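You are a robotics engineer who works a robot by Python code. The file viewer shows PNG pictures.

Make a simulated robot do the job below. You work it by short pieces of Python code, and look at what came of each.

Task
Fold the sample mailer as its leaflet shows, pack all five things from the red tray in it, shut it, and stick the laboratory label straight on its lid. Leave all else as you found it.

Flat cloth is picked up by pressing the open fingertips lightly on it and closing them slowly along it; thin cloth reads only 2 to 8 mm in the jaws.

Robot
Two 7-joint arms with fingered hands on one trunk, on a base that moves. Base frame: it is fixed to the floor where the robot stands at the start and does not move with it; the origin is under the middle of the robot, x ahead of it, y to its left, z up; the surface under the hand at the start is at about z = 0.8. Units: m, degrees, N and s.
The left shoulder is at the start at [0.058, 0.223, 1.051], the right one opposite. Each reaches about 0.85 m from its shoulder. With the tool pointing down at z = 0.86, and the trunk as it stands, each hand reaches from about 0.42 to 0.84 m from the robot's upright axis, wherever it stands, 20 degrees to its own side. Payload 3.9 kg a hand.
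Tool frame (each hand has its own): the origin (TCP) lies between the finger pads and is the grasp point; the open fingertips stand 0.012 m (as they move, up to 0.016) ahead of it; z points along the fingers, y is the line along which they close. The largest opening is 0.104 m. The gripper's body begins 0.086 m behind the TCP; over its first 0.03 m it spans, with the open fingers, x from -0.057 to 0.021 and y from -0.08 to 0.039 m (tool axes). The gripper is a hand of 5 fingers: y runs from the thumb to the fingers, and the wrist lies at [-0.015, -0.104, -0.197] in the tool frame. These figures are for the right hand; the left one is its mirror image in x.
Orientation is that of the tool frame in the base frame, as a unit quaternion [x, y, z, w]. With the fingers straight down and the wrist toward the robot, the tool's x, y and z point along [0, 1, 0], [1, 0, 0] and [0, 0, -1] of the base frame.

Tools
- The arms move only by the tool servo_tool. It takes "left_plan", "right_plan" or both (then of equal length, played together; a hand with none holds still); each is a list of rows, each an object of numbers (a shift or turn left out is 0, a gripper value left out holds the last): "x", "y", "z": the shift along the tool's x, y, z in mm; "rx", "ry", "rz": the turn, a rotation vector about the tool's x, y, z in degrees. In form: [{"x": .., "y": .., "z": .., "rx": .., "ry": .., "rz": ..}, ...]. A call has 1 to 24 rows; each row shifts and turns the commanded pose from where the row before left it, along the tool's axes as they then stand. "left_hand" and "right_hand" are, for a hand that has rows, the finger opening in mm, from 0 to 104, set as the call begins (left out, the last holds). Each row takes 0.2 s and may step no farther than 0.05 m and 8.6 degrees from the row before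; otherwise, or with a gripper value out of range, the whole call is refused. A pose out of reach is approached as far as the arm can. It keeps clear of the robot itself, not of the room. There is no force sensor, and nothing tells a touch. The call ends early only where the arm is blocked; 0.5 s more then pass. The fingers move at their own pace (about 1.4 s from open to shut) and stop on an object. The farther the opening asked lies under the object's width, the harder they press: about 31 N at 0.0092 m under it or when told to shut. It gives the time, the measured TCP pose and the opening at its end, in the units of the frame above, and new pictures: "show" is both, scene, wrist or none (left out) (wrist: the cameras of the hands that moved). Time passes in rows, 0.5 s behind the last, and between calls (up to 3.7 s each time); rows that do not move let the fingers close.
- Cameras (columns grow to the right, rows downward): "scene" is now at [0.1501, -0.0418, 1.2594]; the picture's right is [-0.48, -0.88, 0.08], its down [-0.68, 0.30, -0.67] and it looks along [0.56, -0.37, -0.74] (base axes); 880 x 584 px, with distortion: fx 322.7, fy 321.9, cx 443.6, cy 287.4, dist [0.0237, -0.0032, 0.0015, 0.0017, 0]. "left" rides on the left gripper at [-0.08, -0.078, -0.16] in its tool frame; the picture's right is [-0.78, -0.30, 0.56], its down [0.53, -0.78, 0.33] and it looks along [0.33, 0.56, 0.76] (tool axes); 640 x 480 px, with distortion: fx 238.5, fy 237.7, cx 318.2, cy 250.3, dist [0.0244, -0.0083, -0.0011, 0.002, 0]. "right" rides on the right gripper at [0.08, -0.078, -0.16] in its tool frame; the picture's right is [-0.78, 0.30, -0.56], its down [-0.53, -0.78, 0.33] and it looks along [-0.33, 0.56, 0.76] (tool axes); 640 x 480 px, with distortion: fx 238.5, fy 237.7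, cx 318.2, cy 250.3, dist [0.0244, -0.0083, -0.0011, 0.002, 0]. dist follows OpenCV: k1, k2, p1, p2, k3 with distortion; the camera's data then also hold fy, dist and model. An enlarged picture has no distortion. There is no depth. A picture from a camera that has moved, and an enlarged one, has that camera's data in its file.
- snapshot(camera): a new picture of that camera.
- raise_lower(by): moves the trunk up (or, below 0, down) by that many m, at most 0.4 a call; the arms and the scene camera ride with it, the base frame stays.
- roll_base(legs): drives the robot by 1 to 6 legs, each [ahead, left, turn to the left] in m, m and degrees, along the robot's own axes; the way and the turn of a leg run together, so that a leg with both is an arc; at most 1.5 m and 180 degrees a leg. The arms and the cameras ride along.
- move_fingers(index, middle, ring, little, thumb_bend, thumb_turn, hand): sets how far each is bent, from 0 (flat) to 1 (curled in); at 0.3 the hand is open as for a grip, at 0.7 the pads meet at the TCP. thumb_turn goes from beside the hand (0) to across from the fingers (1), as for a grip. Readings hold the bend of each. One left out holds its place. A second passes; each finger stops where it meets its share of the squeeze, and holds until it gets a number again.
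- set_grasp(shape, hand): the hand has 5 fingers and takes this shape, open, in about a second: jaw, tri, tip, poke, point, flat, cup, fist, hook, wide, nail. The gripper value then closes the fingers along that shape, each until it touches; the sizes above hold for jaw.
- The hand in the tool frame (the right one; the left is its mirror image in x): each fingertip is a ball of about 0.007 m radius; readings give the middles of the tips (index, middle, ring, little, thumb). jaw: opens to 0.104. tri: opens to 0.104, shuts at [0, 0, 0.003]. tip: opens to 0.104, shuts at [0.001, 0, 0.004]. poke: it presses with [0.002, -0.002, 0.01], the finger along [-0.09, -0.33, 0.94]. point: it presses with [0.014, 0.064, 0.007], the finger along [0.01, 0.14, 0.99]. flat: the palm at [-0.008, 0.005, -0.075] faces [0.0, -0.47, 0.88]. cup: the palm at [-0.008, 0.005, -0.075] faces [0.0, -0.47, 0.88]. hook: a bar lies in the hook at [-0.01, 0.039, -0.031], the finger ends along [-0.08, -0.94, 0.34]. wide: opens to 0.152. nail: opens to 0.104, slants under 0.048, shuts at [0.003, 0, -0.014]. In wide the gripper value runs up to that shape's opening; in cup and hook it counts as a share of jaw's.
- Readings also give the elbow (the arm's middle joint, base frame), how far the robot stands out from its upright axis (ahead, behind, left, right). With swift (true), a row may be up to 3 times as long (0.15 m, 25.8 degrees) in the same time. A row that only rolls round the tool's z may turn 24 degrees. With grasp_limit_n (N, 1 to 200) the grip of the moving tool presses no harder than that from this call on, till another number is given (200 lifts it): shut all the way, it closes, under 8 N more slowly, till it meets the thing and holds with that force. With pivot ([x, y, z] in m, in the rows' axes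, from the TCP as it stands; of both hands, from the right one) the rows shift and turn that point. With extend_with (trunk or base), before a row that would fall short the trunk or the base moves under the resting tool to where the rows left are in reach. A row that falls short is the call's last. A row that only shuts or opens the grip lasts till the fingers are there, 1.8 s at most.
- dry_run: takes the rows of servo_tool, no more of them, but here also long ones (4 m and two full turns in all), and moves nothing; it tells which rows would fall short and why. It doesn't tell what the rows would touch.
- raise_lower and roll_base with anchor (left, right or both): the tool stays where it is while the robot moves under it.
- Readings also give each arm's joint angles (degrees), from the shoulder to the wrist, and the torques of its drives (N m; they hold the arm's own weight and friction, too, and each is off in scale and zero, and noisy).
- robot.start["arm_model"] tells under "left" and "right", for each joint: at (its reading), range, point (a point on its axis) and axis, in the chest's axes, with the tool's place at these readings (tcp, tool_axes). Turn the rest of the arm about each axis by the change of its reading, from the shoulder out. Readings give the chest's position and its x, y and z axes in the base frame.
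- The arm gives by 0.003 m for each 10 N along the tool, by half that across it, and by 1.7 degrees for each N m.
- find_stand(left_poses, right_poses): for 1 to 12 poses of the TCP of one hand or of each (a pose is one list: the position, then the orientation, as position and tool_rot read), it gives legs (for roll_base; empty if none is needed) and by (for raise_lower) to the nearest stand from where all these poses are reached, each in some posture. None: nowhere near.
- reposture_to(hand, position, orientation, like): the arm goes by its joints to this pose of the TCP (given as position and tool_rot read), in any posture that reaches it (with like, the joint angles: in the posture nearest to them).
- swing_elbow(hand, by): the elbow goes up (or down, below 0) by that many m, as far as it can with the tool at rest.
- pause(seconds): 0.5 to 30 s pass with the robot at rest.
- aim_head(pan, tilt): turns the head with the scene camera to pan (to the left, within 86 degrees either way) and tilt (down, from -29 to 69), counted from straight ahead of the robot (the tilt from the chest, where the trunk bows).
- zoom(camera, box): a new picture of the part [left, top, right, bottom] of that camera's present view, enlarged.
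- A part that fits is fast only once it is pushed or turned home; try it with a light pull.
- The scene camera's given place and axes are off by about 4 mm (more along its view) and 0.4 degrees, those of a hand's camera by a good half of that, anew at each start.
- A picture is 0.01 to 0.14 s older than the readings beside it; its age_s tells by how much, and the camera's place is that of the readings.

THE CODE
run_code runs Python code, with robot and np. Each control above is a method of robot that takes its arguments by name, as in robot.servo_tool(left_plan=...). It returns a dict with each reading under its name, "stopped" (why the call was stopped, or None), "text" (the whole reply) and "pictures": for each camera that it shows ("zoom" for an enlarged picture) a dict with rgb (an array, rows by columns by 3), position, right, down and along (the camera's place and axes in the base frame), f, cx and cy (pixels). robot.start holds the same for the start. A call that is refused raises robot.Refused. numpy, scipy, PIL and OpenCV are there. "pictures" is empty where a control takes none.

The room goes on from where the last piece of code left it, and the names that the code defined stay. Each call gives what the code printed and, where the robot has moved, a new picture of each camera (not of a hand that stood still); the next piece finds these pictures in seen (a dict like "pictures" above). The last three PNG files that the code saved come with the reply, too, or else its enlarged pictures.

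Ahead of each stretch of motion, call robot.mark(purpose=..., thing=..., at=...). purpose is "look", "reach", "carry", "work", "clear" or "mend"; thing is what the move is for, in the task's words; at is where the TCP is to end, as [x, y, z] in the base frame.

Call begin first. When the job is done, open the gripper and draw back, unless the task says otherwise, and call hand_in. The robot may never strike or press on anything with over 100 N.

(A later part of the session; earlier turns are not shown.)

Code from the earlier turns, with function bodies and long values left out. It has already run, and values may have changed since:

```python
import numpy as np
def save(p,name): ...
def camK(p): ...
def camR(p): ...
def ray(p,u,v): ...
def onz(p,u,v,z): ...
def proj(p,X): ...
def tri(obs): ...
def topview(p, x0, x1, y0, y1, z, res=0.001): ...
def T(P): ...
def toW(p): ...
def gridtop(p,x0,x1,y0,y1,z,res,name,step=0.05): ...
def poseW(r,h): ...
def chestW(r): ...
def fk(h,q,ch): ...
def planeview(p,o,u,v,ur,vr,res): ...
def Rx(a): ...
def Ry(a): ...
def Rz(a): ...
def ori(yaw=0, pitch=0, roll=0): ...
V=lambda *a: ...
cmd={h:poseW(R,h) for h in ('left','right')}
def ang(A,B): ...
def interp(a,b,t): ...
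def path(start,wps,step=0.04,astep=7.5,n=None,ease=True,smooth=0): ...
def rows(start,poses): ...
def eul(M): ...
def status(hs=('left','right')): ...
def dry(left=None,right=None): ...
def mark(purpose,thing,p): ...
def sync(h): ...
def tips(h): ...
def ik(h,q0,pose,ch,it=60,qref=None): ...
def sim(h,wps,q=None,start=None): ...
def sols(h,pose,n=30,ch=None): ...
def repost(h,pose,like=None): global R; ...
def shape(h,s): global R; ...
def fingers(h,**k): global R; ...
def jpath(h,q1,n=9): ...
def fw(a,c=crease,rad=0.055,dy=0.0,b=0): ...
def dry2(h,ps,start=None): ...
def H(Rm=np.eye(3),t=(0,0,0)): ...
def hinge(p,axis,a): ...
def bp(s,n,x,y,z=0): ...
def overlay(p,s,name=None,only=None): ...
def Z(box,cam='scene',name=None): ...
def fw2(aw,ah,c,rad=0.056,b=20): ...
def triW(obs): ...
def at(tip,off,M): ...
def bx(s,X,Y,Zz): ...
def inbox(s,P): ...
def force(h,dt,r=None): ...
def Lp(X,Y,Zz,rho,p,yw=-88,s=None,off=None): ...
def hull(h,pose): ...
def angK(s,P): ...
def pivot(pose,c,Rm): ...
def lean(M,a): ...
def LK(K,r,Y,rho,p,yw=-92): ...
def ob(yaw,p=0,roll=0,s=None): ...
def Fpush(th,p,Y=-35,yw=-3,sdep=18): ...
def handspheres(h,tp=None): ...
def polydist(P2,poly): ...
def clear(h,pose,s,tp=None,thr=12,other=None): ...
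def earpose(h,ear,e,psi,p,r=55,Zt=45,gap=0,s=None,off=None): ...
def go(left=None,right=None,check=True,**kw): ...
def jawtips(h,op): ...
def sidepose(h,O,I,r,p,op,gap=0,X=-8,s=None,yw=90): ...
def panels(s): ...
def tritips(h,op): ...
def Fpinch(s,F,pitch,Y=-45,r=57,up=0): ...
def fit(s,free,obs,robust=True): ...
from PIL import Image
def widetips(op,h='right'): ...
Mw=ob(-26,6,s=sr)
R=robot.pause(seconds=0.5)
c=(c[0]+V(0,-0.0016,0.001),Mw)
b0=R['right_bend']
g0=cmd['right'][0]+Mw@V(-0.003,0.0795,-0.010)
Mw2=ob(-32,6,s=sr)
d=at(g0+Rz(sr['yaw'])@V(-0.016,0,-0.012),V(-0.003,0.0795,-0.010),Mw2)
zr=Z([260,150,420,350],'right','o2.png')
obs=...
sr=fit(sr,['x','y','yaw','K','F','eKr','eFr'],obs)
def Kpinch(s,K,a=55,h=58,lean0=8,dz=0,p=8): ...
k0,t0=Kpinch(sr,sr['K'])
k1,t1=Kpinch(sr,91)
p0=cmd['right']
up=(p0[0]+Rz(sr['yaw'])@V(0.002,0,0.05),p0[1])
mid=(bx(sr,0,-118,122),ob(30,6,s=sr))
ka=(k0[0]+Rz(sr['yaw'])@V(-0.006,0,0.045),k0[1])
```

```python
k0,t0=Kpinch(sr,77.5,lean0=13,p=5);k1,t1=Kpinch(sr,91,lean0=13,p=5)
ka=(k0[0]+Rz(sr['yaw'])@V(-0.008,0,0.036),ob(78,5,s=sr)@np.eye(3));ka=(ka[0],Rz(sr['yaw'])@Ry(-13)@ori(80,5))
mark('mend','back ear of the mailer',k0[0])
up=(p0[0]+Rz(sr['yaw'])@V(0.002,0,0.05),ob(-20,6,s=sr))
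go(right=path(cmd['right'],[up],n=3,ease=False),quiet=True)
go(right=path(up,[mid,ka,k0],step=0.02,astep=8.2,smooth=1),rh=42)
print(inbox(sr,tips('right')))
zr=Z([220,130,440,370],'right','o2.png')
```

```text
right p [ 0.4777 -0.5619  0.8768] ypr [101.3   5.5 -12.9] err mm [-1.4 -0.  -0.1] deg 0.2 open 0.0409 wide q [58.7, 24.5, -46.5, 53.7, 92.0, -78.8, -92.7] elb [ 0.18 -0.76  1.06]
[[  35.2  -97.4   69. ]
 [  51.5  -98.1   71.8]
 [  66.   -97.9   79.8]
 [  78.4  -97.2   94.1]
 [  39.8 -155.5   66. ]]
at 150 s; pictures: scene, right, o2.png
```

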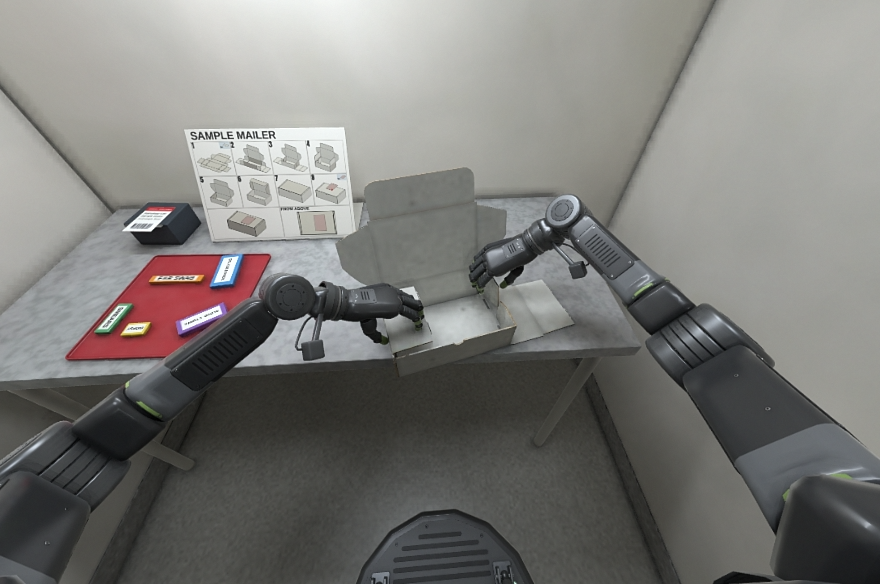

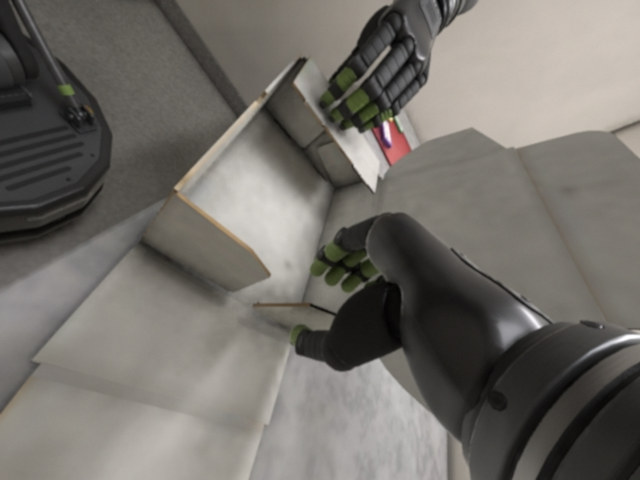

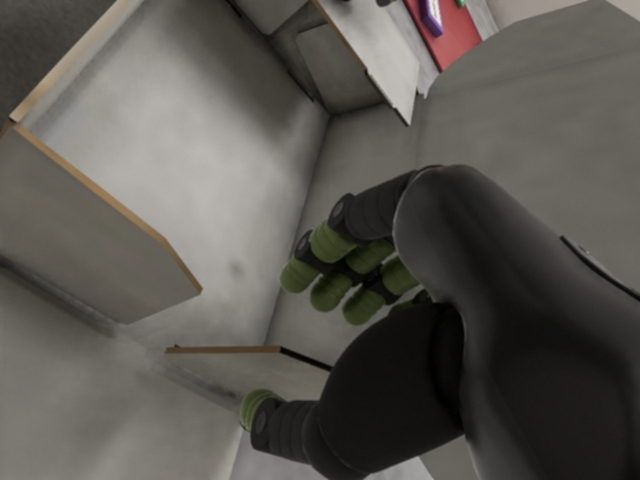

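```python
mark('work','back wall of the mailer',k1[0])
go(right=[cmd['right']],rh=0,grasp_limit_n=25,quiet=True)
Le2=(cmd['left'][0]+V(0,0,0.007),cmd['left'][1])
k1,t1=Kpinch(sr,91.5,lean0=13,p=5)
go(right=[cmd['right']]+[Kpinch(sr,K,lean0=13,p=5)[0] for K in (81,85.5,89.5,91.5)],left=[Le2],lh=68)
print(inbox(sr,tips('right')),inbox(sr,tips('left')))
zr=Z([260,40,400,210],'right','o2.png')
zs=Z([320,160,580,390],'scene','o1.png')
```

```text
left p [ 0.3518 -0.3564  0.8982] ypr [-74.5  18.2  -0. ] err mm [ 1.8 -2.1  3.1] deg 0.2 open 0.0682 jaw q [41.8, 39.0, -50.1, 99.7, 86.1, -51.9, -39.0] elb [0.1  0.   1.02]
right p [ 0.4612 -0.5635  0.8639] ypr [101.4   5.9 -26.7] err mm [-2.3  2.2 -0.8] deg 0.3 open 0.0 wide q [47.9, 32.7, -44.0, 71.7, 91.9, -65.8, -96.7] elb [ 0.13 -0.8   1.03]
[[  19.5 -119.4   51.4]
 [  34.5 -119.4   60.6]
 [  47.3 -120.    71.3]
 [  55.6 -125.    87.5]
 [  23.3 -130.4   54.3]] [[-39.9  63.  101. ]
 [-22.6  64.2 101.4]
 [ -6.1  64.6 103.7]
 [  9.   69.9 116.5]
 [-36.1 142.1  75.6]]
at 154 s; pictures: scene, right, left, o2.png, o1.png
```

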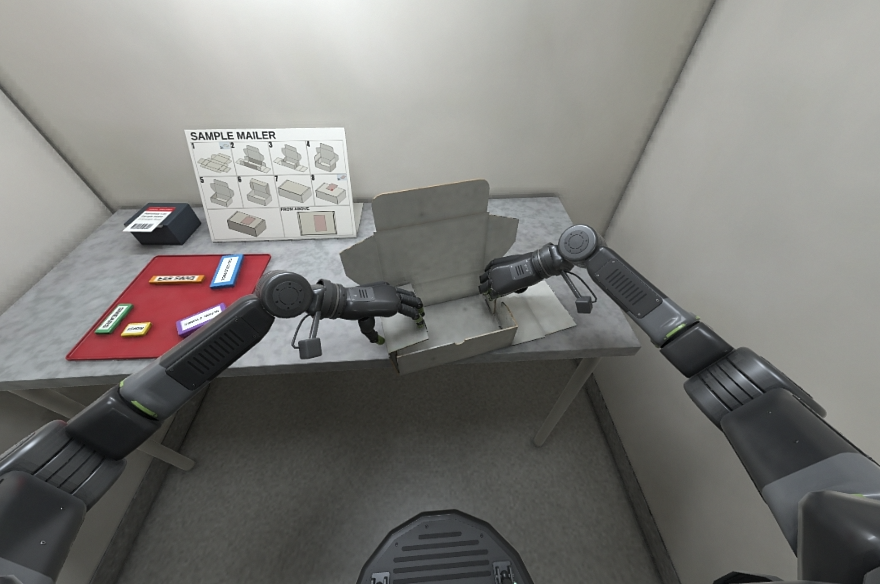

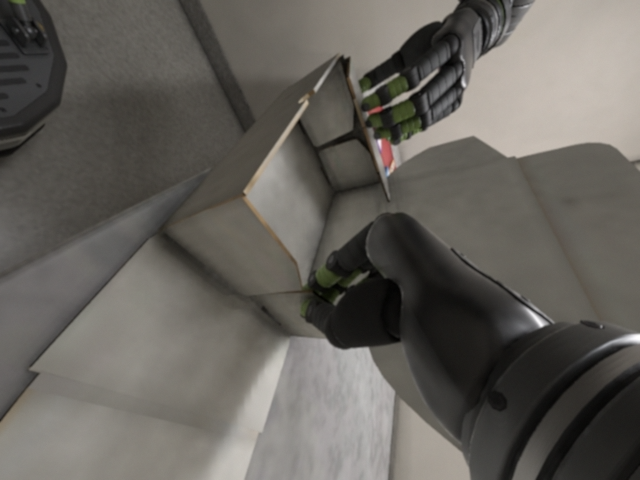

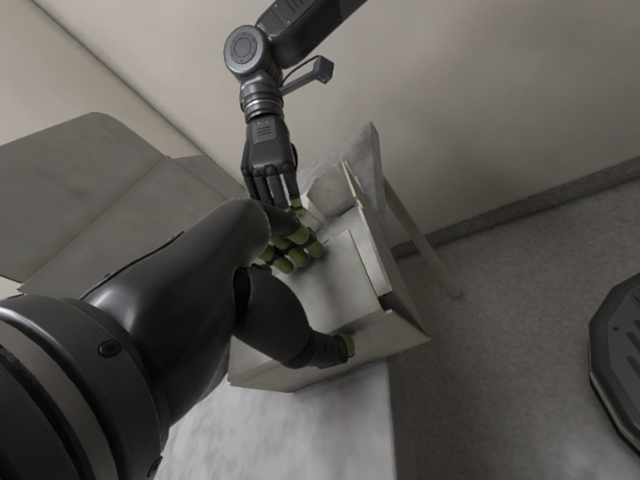

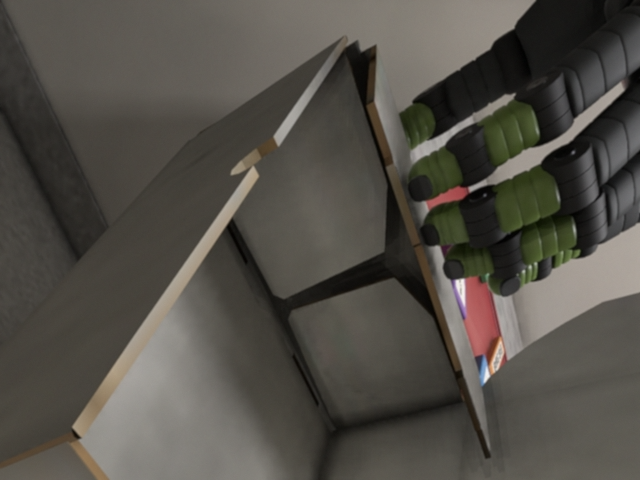

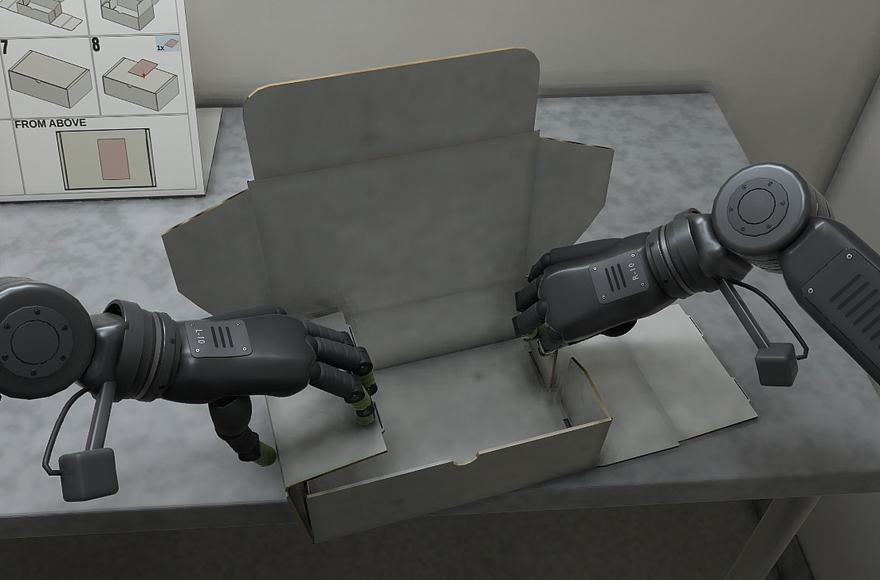

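```python
obs=[(zs,'F',-162.5,125,308,495),(zs,'F',-162.5,-125,612,420),(zs,'F',-82.5,125,314,543),(zs,'F',-82.5,-125,599,467),
(zs,'L',322.5,117.5,247,181),(zs,'L',322.5,-117.5,541,130),(zs,'fr',292.7,-188.7,614,149),(zs,'Ir',-75.7,-294.7,758,418),(zs,'Ir',75.7,-294.7,679,305),
(zs,'Il',-75.7,294.7,387,452),(zs,'Il',75.7,294.7,345,311),(zs,'Ol',-82.7,209.2,285,488)]
t=dict(sr);t['K']=90;t['fl']=0
st=fit(t,['x','y','yaw','F','K','Ol','Il'],obs)
overlay(zs,st,'o1.png');overlay(zr,st,'o2.png',only=['F','eFl','eKl','Il','slotl0','slotl1'])
print(inbox(st,tips('left')),inbox(st,tips('right'))[[0,4]])
for O,I,r,p,op in ((90,90,59,20,68),(90,115,60,12,60),(90,135,55,2,47),(90,160,46,0,28),(90,180,42,0,9)):
    ps,t=sidepose('left',O,I,r,p,op,X=-30)
    print(inbox(st,ps[0]+jawtips('left',op)@ps[1].T)[[0,1,4]].tolist(),clear('left',ps,t,jawtips('left',op),other=poseW(R,'right')))
```

```text
{'x': 0.419, 'y': -0.4576, 'z': 0.8055, 'yaw': 12.7, 'pit': 0, 'F': 86.0, 'K': 88.0, 'L': 0, 'Ol': 80.9, 'Or': 0, 'rol': 0, 'eKl': 89.9, 'fl': 0, 'eFr': 89.9, 'eKr': 88.7, 'eFl': 94.8, 'Il': 92.5, 'dl': 0} res [[-2, 1], [0, -1], [1, -2], [-5, 1], [2, 0], [-1, 0], [1, -1], [0, 0], [0, 1], [1, -2], [0, 1], [0, 7]]
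[[-47.8  73.2 101. ]
 [-30.6  74.7 101.4]
 [-14.1  75.4 103.7]
 [  0.9  80.9 116.5]
 [-45.3 152.5  75.6]] [[  14.4 -108.1   51.4]
 [  18.4 -119.2   54.3]]
[[-38.5, 64.2, 94.3], [-21.5, 64.0, 93.9], [-32.5, 141.6, 67.2]] Ol:th 6, Sl:th 7, Il:mid 0
[[-38.5, 64.4, 67.1], [-21.5, 64.3, 66.7], [-32.5, 137.0, 52.7]] eFl:th 8, Ol:th 1, Sl:th 1, Il:mid 0
[[-38.5, 77.0, 51.0], [-21.5, 77.0, 50.5], [-32.5, 138.0, 49.9]] eFl:th 6, Ol:th -1, Sl:th -1, Il:mid 0
[[-38.5, 97.9, 42.4], [-21.5, 97.9, 41.9], [-32.5, 139.9, 43.4]] eFl:th 10, Ol:th 3, Sl:th 3, Il:mid 0
[[-38.5, 113.0, 39.7], [-21.5, 113.0, 39.2], [-32.5, 136.0, 40.7]] eFl:mid -1, eKl:lit 6, Ol:th 0, Sl:th 3, Il:mid 0
at 154 s; pictures: o1.png, o2.png
```

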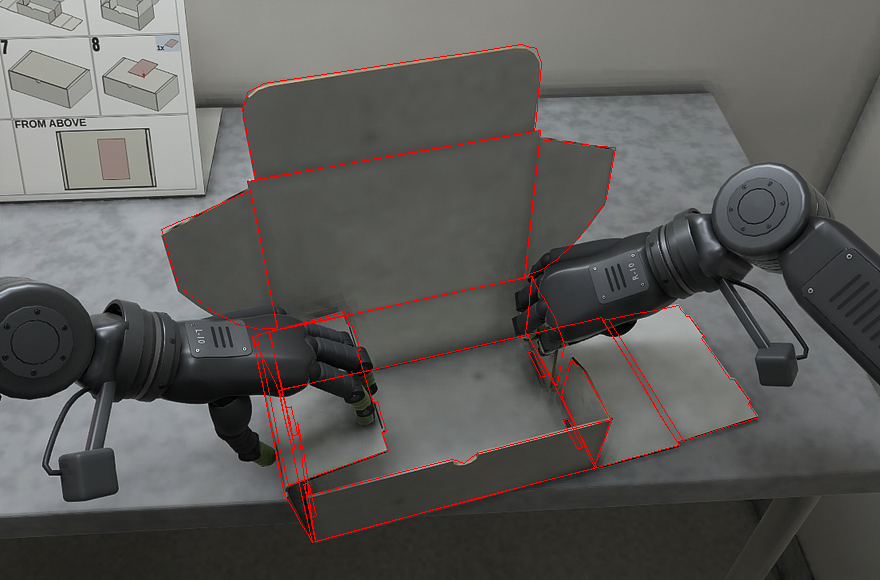

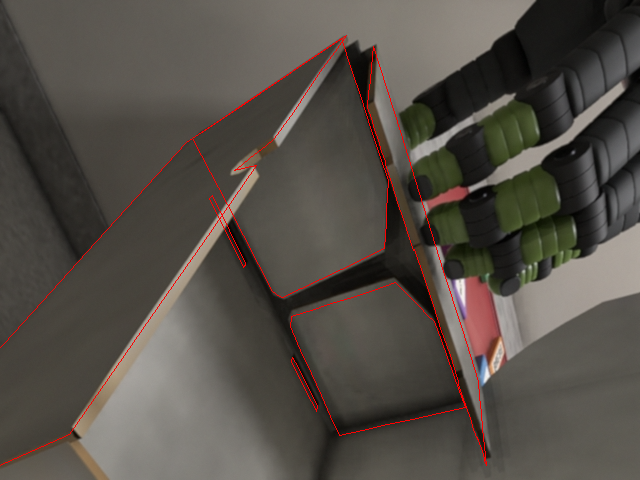

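```python
wp=[sidepose('left',O,I,r,p,54,X=-24)[0] for O,I,r,p in ((89,93,52,20),(90,108,54,12),(90,124,59,4),(90,140,66,-3))]
for ps in wp: print(inbox(st,ps[0]+jawtips('left',54)@ps[1].T)[[0,4]].tolist())
wp=[(p+V(-0.001,0.001,-0.002),M) for p,M in wp]
mark('work','left inner wall of the mailer',wp[-1][0])
go(left=path(cmd['left'],wp,step=0.013,astep=6),lh=54,grasp_limit_n=25)
print(inbox(st,tips('left')))
zr=Z([260,40,400,210],'right','o2.png')
```

```text
[[-32.5, 72.3, 92.5], [-26.5, 136.6, 70.1]]
[[-32.5, 68.6, 76.5], [-26.5, 135.3, 63.3]]
[[-32.5, 68.5, 58.5], [-26.5, 136.4, 54.7]]
[[-32.5, 72.8, 38.6], [-26.5, 140.7, 43.1]]
left p [ 0.3702 -0.3599  0.8502] ypr [-77.4  -2.7   0.3] err mm [ 1.4 -1.   2.4] deg 0.5 open 0.0349 jaw q [52.7, 29.2, -61.2, 88.2, 73.9, -65.4, -31.7] elb [ 0.15 -0.05  1.03]
[[-32.1  82.3  39.7]
 [-15.5  82.4  39.4]
 [  0.4  85.   43.4]
 [ 16.5  84.6  55.3]
 [-27.  131.2  42.5]]
at 156 s; pictures: scene, left, o2.png
```

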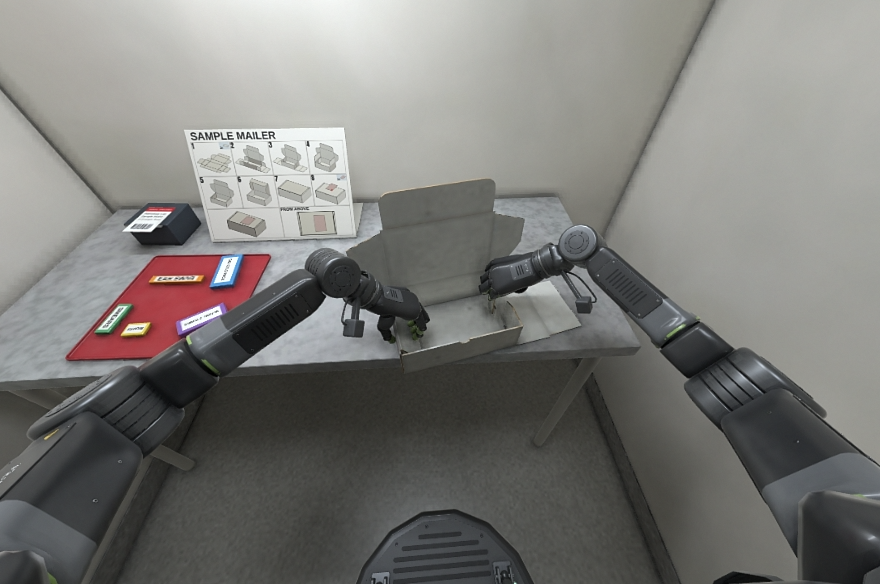

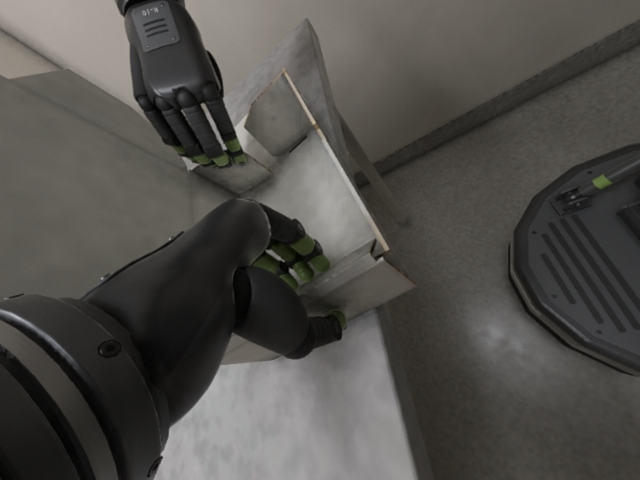

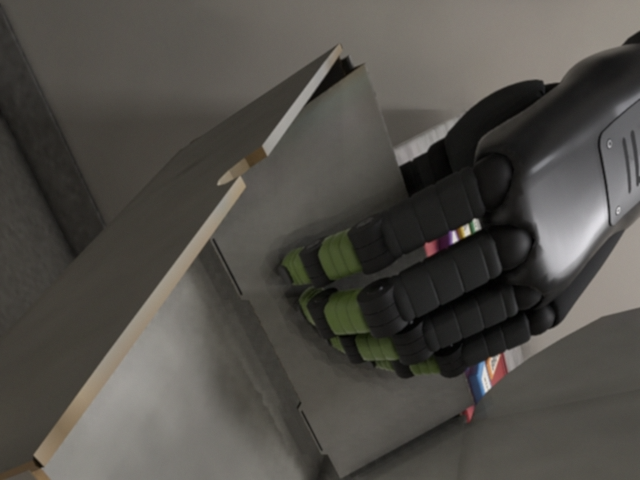

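```python
p,M=cmd['left'];e=(p+Rz(st['yaw'])@V(0,0.017,0),Rz(st['yaw'])@ori(-90,0))
mark('work','left inner wall of the mailer',e[0])
go(left=[interp(cmd['left'],e,0.6),e,e,e],lh=0)
print(inbox(st,tips('left')))
zr=Z([260,40,400,210],'right','o2.png')
zs=Z([340,180,600,390],'scene','o1.png')
zl=Z([270,200,430,360],'left','o3.png')
```

```text
left p [ 0.3658 -0.3434  0.8483] ypr [-77.3  -0.1  -0. ] err mm [ 0.7 -1.1  0.5] deg 0.1 open 0.0192 jaw q [50.4, 32.5, -59.4, 90.2, 76.4, -63.5, -34.6] elb [ 0.13 -0.03  1.03]
[[-32.7 107.2  38.1]
 [-16.3 108.   39. ]
 [  0.2 106.3  41.8]
 [ 16.6 108.5  54.9]
 [-28.3 132.3  42.3]]
at 157 s; pictures: scene, left, o2.png, o1.png, o3.png
```

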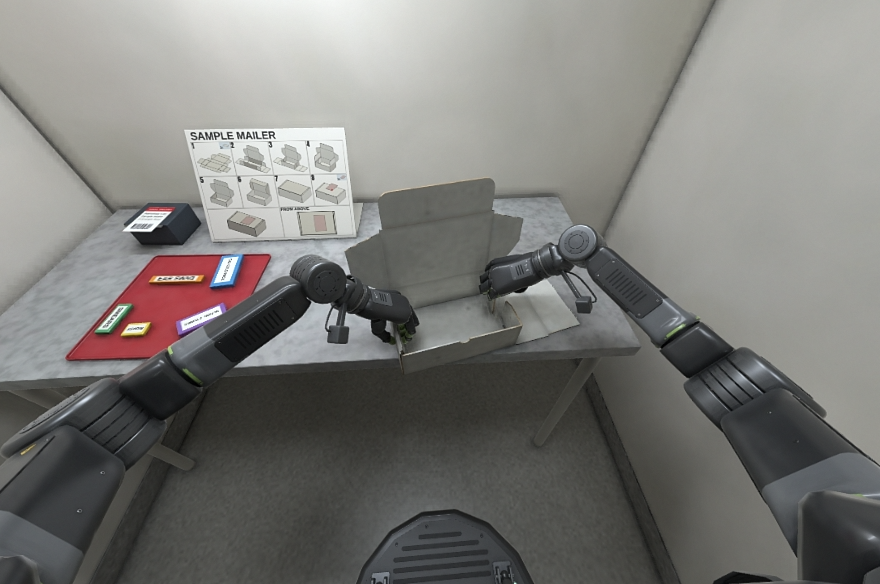

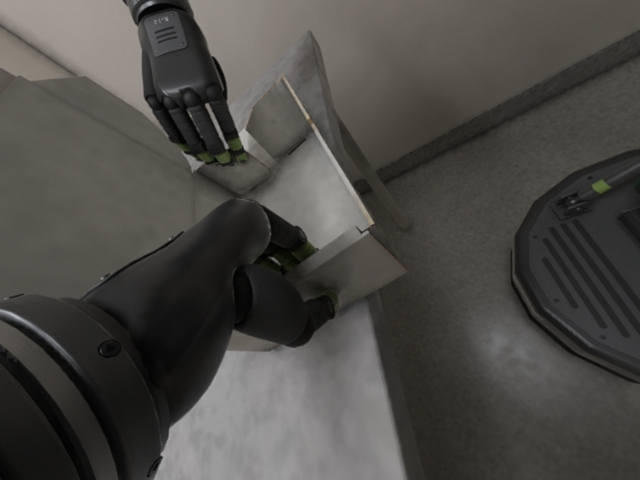

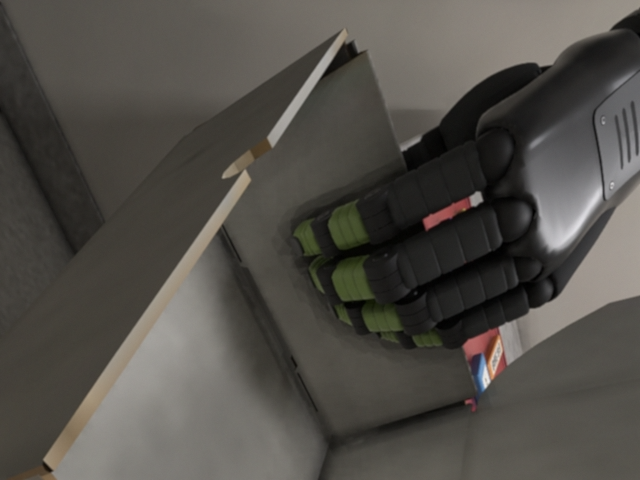

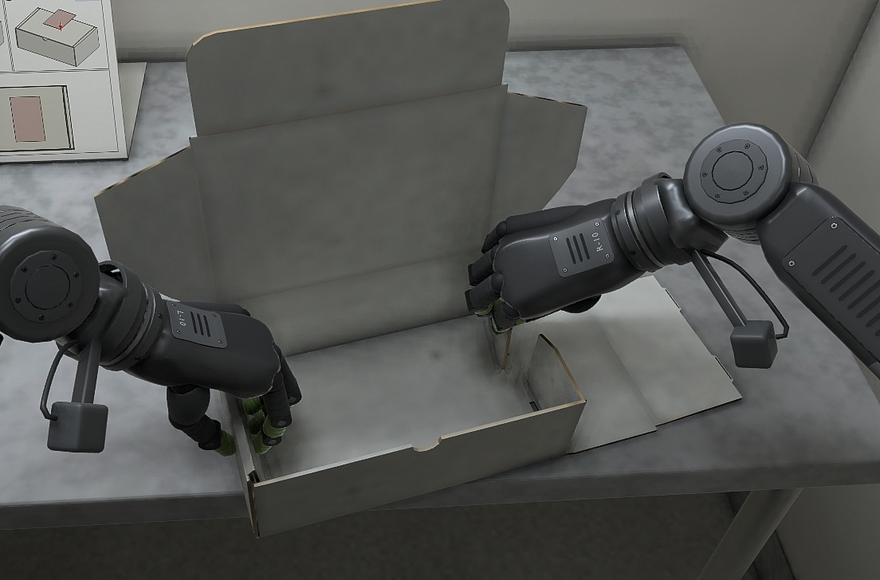

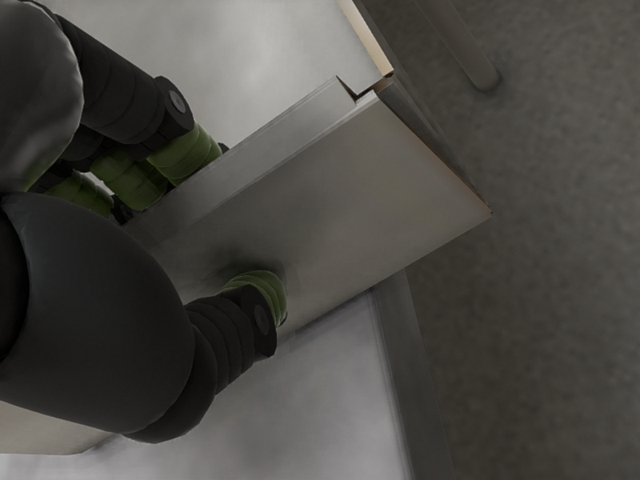

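```python
R=robot.pause(seconds=0.5);status();print(inbox(st,tips('left')),R['left_fingertips'])
z1=Z([305,105,355,150],'right','o1.png')
z2=Z([320,150,370,200],'right','o2.png')
z3=Z([385,320,445,380],'scene','o3.png')
```

```text
left p [ 0.3657 -0.3437  0.8484] ypr [-77.7  -0.    0. ] err mm [ 0.6 -1.4  0.6] deg 0.4 open 0.0159 jaw q [50.4, 32.4, -59.4, 90.2, 76.5, -63.6, -34.7] elb [ 0.13 -0.03  1.03]
right p [ 0.4617 -0.5655  0.8645] ypr [101.4   5.8 -26.7] err mm [-1.8  0.1 -0.2] deg 0.4 open 0.0 wide q [47.8, 32.7, -44.0, 71.8, 91.9, -65.7, -96.6] elb [ 0.13 -0.8   1.03]
[[-3.200e+01  1.088e+02  3.970e+01]
 [-1.490e+01  1.075e+02  3.920e+01]
 [ 1.000e-01  1.073e+02  4.370e+01]
 [ 1.670e+01  1.095e+02  5.490e+01]
 [-2.870e+01  1.313e+02  4.290e+01]] [[-0.005, 0.014, 0.0027], [0.0121, 0.0152, 0.0032], [0.0271, 0.0153, -0.0013], [0.0437, 0.013, -0.0125], [-0.0018, -0.0085, -0.0005]]
at 158 s; pictures: scene, o1.png, o2.png, o3.png
```

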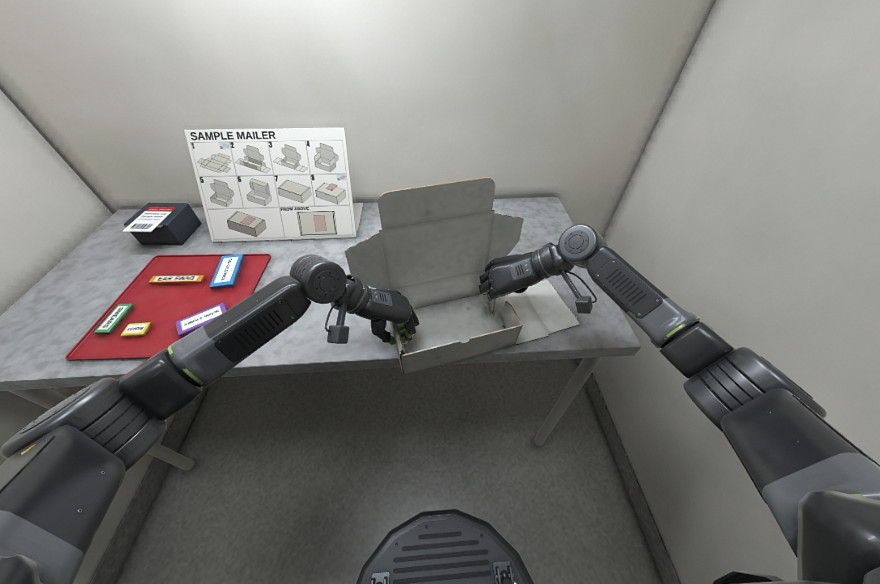

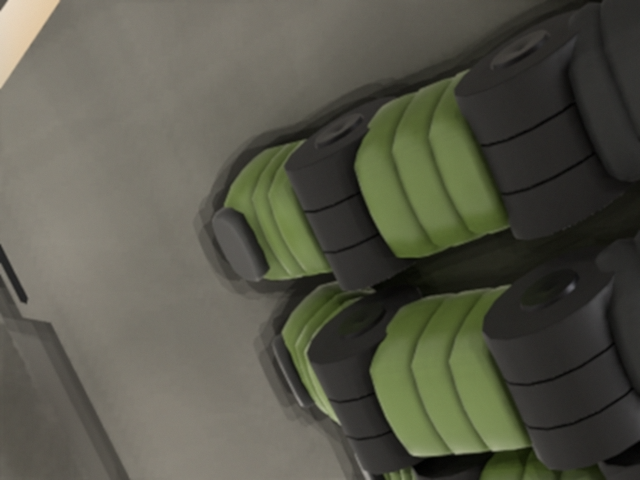

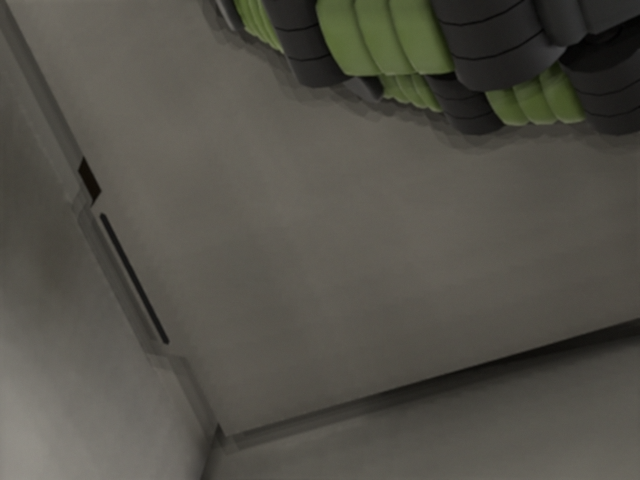

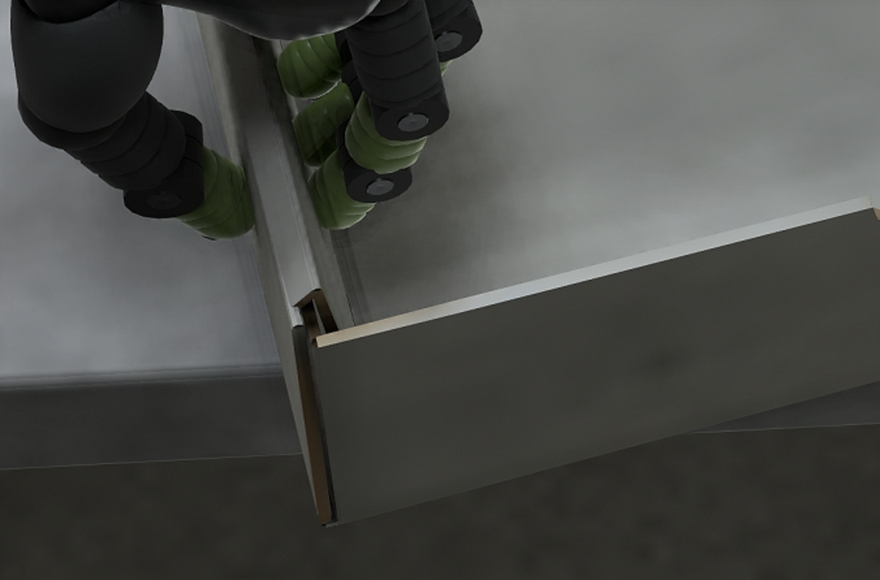

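```python
p,M=cmd['left'];e=(p+V(0,0,-0.011),Rz(st['yaw'])@ori(-90,6))
mark('work','left inner wall tabs',e[0])
go(left=path(cmd['left'],[e],n=4)+[e],lh=0,grasp_limit_n=30)
print(inbox(st,tips('left')),R['left_fingertips'])
z1=Z([295,95,345,145],'right','o1.png')
z2=Z([310,150,360,200],'right','o2.png')
z3=Z([385,320,445,380],'scene','o3.png')
```

```text
left p [ 0.3658 -0.3425  0.8438] ypr [-77.4   6.2   0.4] err mm [ 0.7 -0.1  7. ] deg 0.5 open 0.0136 jaw q [46.6, 34.1, -56.5, 89.7, 80.8, -58.6, -41.0] elb [ 0.12 -0.02  1.02]
[[-34.  110.8  35.5]
 [-15.6 110.6  36.3]
 [  0.  110.8  39.9]
 [ 15.5 111.9  51.5]
 [-30.1 130.1  37.2]] [[-0.0074, 0.0129, 0.0037], [0.011, 0.0132, 0.003], [0.0266, 0.0133, -0.0005], [0.0422, 0.0134, -0.012], [-0.0036, -0.0061, -0.0001]]
at 159 s; pictures: scene, left, o1.png, o2.png, o3.png
```

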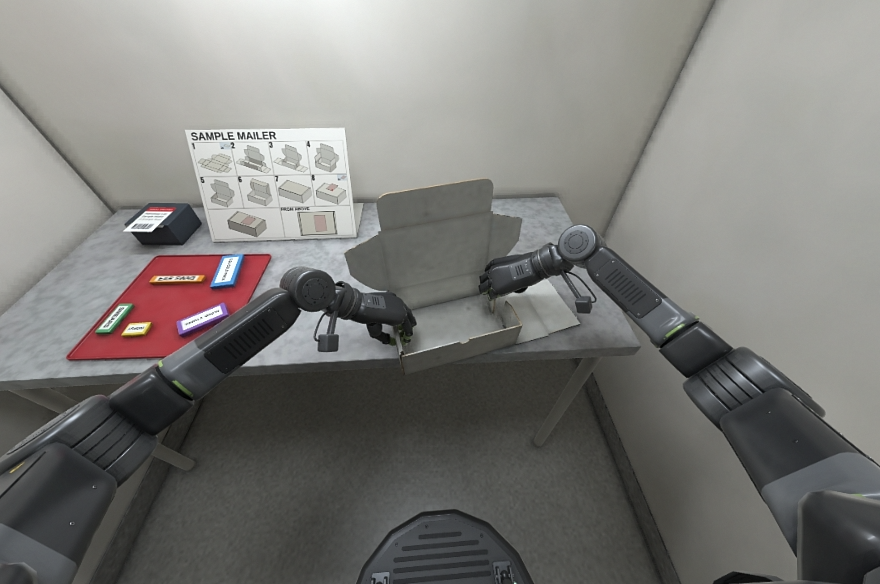

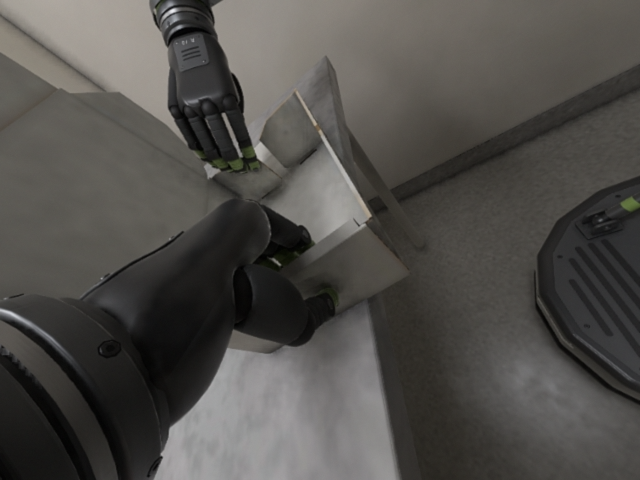

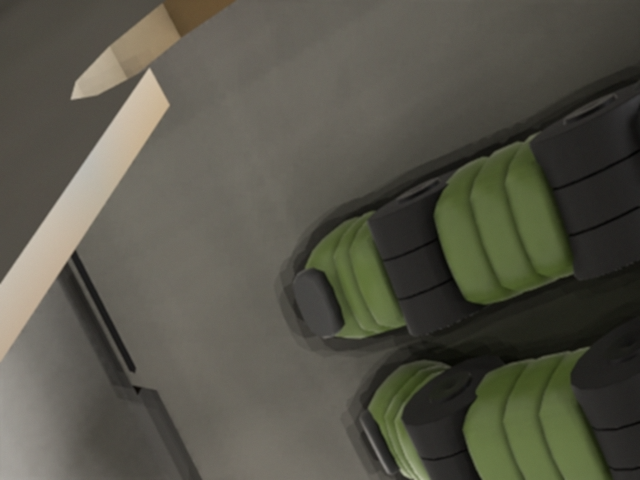

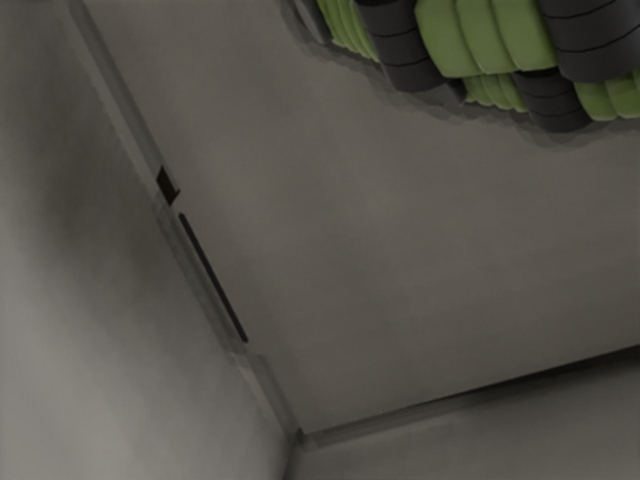

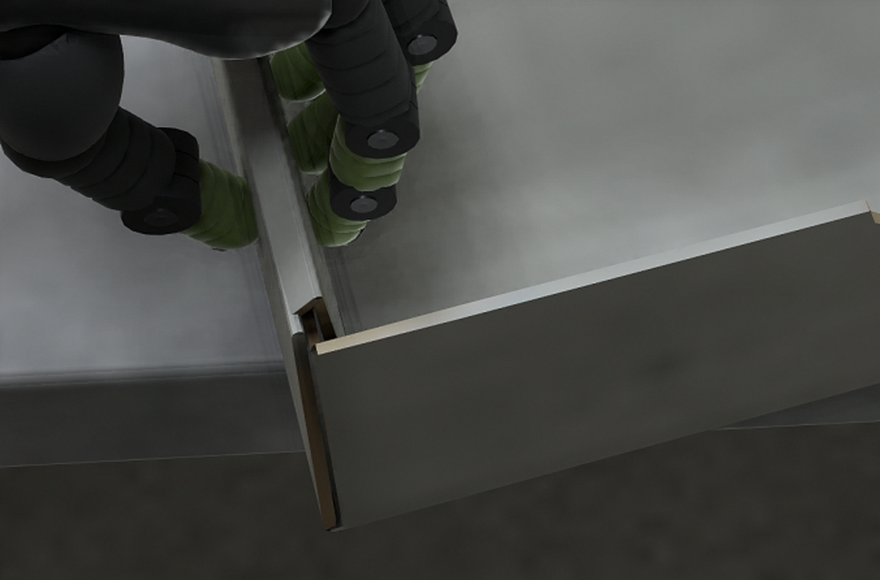

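```python
def enh(p,box,name,k=3,lo=None,hi=None):
    a=p['rgb'][box[1]:box[3],box[0]:box[2]].astype(float)
    lo=np.percentile(a,0.5) if lo is None else lo;hi=np.percentile(a,99.5) if hi is None else hi
    a=np.clip((a-lo)/(hi-lo),0,1)*255
    Image.fromarray(a.astype('uint8')).resize((a.shape[1]*k,a.shape[0]*k),Image.BICUBIC).save(name)
z4=Z([285,110,365,200],'right')
enh(z4,[170,40,420,480],'o1.png',2)
enh(z1,[0,220,240,480],'o2.png',3)
enh(z2,[100,120,360,480],'o3.png',3)
obs=[(z3,'F',-162.5,125,316,348),(z3,'F',-82.5,125,336,528),(z3,'Ol',-82.7,209.2,296,333),(z3,'Ol',-82.7,127.5,330,529),(z3,'Sl',-79,209.2,297,317),(z3,'Sl',-79,215.5,320,299),(z3,'F',-162.5,10,869,206)]
t=dict(st);t['Il']=176;t['Ol']=89
t=fit(t,['x','y','yaw','F','Ol','dl'],obs,robust=False)
print(inbox(t,toW(z2)['position']))
```

```text
{'x': 0.418, 'y': -0.4665, 'z': 0.8055, 'yaw': 13.0, 'pit': 0, 'F': 87.1, 'K': 88.0, 'L': 0, 'Ol': 90.5, 'Or': 0, 'rol': 0, 'eKl': 89.9, 'fl': 0, 'eFr': 89.9, 'eKr': 88.7, 'eFl': 94.8, 'Il': 176, 'dl': -27.3} res [[-5, 1], [6, 1], [2, -3], [1, 4], [-3, -3], [0, 0], [0, 0]]
[[-122.1 -193.7  156.2]]
at 159 s; pictures: o1.png, o2.png, o3.png
```

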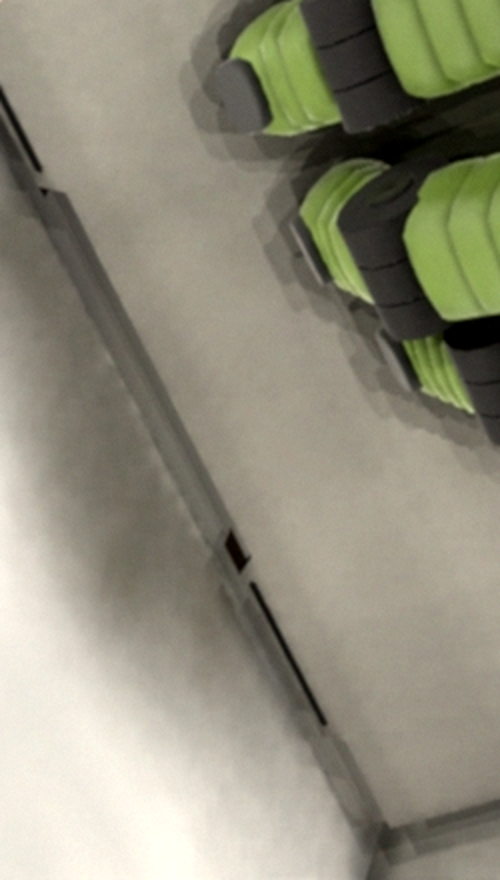

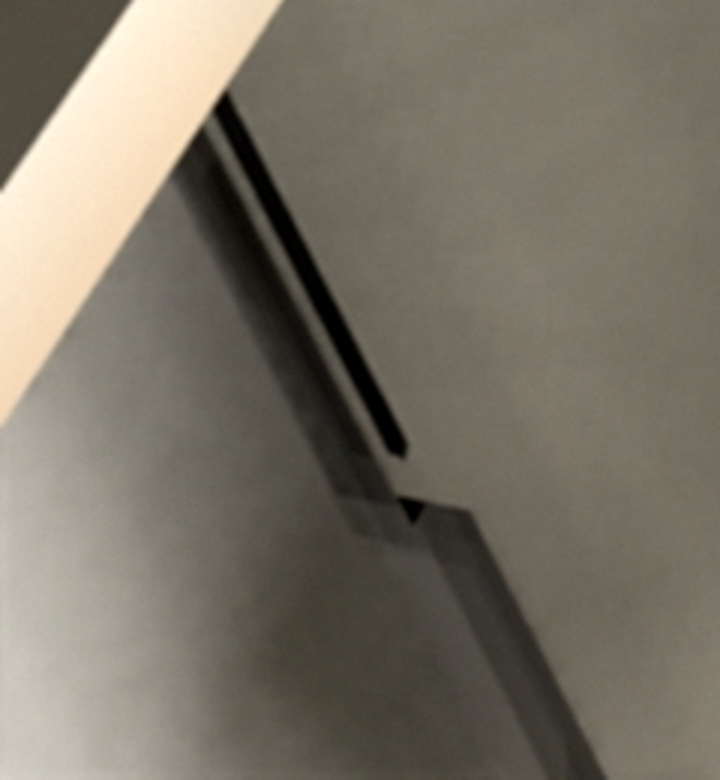

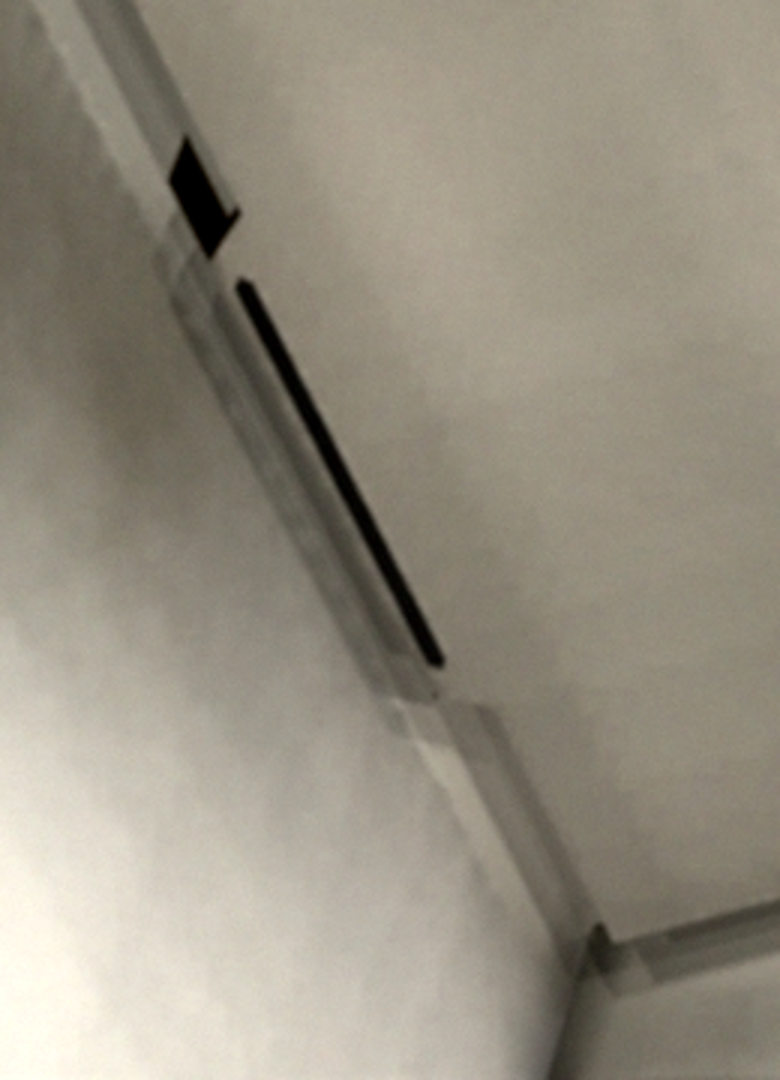

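```python
p,M=cmd['left'];e=(p+V(0,0,-0.018)+Rz(st['yaw'])@V(0.010,0,0),Rz(st['yaw'])@ori(-90,4))
mark('work','left inner wall tabs',e[0])
T0=R['left_joint torques']
go(left=path(cmd['left'],[e],n=5)+[e],lh=0,grasp_limit_n=45)
print(inbox(st,tips('left')),R['left_fingertips'],R['left_bend'],T0,R['left_joint torques'])
z2=Z([285,110,365,200],'right');enh(z2,[140,0,420,480],'o2.png',2)
z3=Z([385,320,445,380],'scene','o3.png')
```

```text
left p [ 0.3716 -0.3435  0.8411] ypr [-78.    5.6   0.5] err mm [-3.2 -3.4 22.3] deg 1.8 open 0.0139 jaw q [47.4, 32.5, -56.7, 86.4, 81.4, -59.4, -43.3] elb [ 0.13 -0.03  1.02]
[[-25.9 110.8  33.5]
 [ -9.4 109.9  34.6]
 [  6.  108.7  38.1]
 [ 20.8 109.1  48.7]
 [-25.1 128.2  35.5]] [[-0.0047, 0.0108, 0.0026], [0.0118, 0.0116, 0.0018], [0.0273, 0.0129, -0.0015], [0.0422, 0.0134, -0.012], [-0.0041, -0.0063, -0.0011]] [0.68, 0.68, 0.67, 0.67, 0.65, 1.0] [10.37, 2.32, 3.27, 2.59, -0.21, 0.66, 0.17] [3.88, 3.05, -1.82, -5.11, -3.64, 1.4, -0.36]
at 161 s; pictures: scene, left, o2.png, o3.png
```

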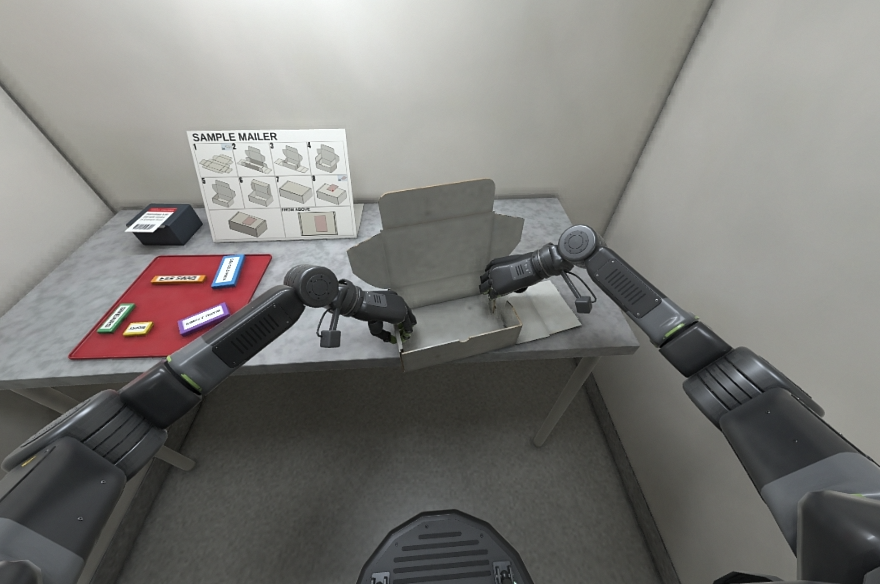

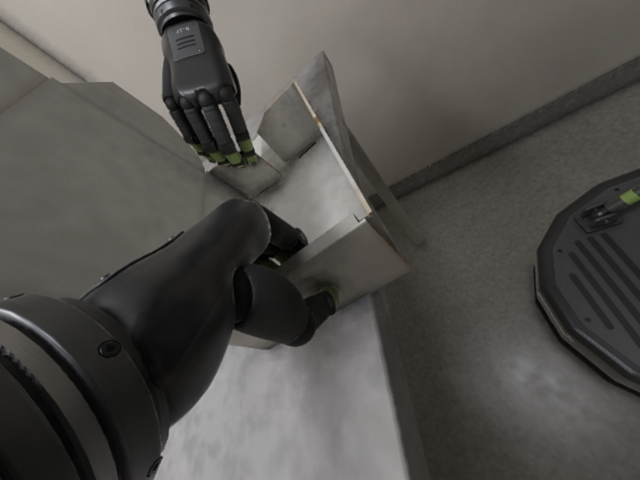

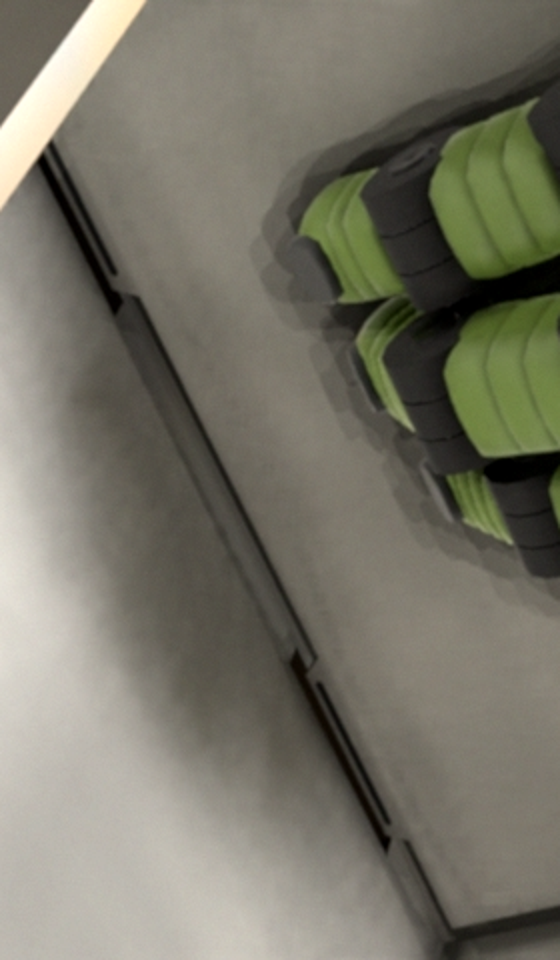

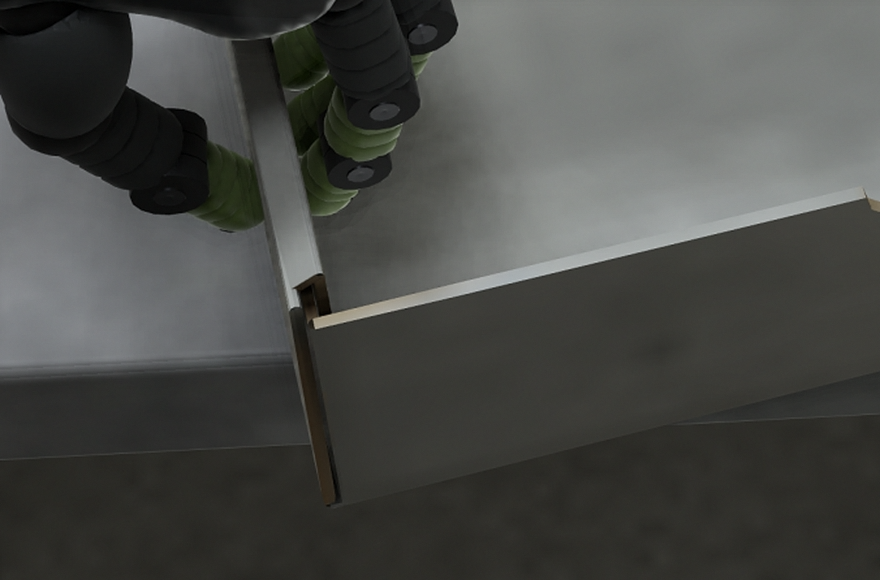

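```python
p,M=cmd['left'];pm,Mm=poseW(R,'left')
e=(V(pm[0],pm[1],pm[2]-0.006),M)
mark('work','left inner wall tabs',e[0])
go(left=path(cmd['left'],[e],n=2,ease=False),quiet=True)
go(left=[e,e],lh=30,grasp_limit_n=20)
print(inbox(st,tips('left')),R['left_fingertips'])
z2=Z([285,110,365,200],'right');enh(z2,[140,0,420,480],'o2.png',2)
z3=Z([385,320,445,380],'scene','o3.png')
```

```text
left p [ 0.3733 -0.3453  0.8372] ypr [-77.1   4.1   0.3] err mm [ 1.7 -1.9  2.1] deg 0.4 open 0.031 jaw q [48.3, 32.9, -58.6, 87.5, 80.0, -58.7, -40.1] elb [ 0.13 -0.03  1.02]
[[-25.7  96.   28.7]
 [ -8.4  96.5  29. ]
 [  7.8  96.2  31.9]
 [ 22.4  95.9  45.2]
 [-19.3 142.6  26.2]] [[-0.0059, 0.0233, 0.0042], [0.0114, 0.0229, 0.0039], [0.0276, 0.0234, 0.0011], [0.0423, 0.0247, -0.012], [0.0006, -0.0233, 0.0033]]
at 163 s; pictures: scene, left, o2.png, o3.png
```

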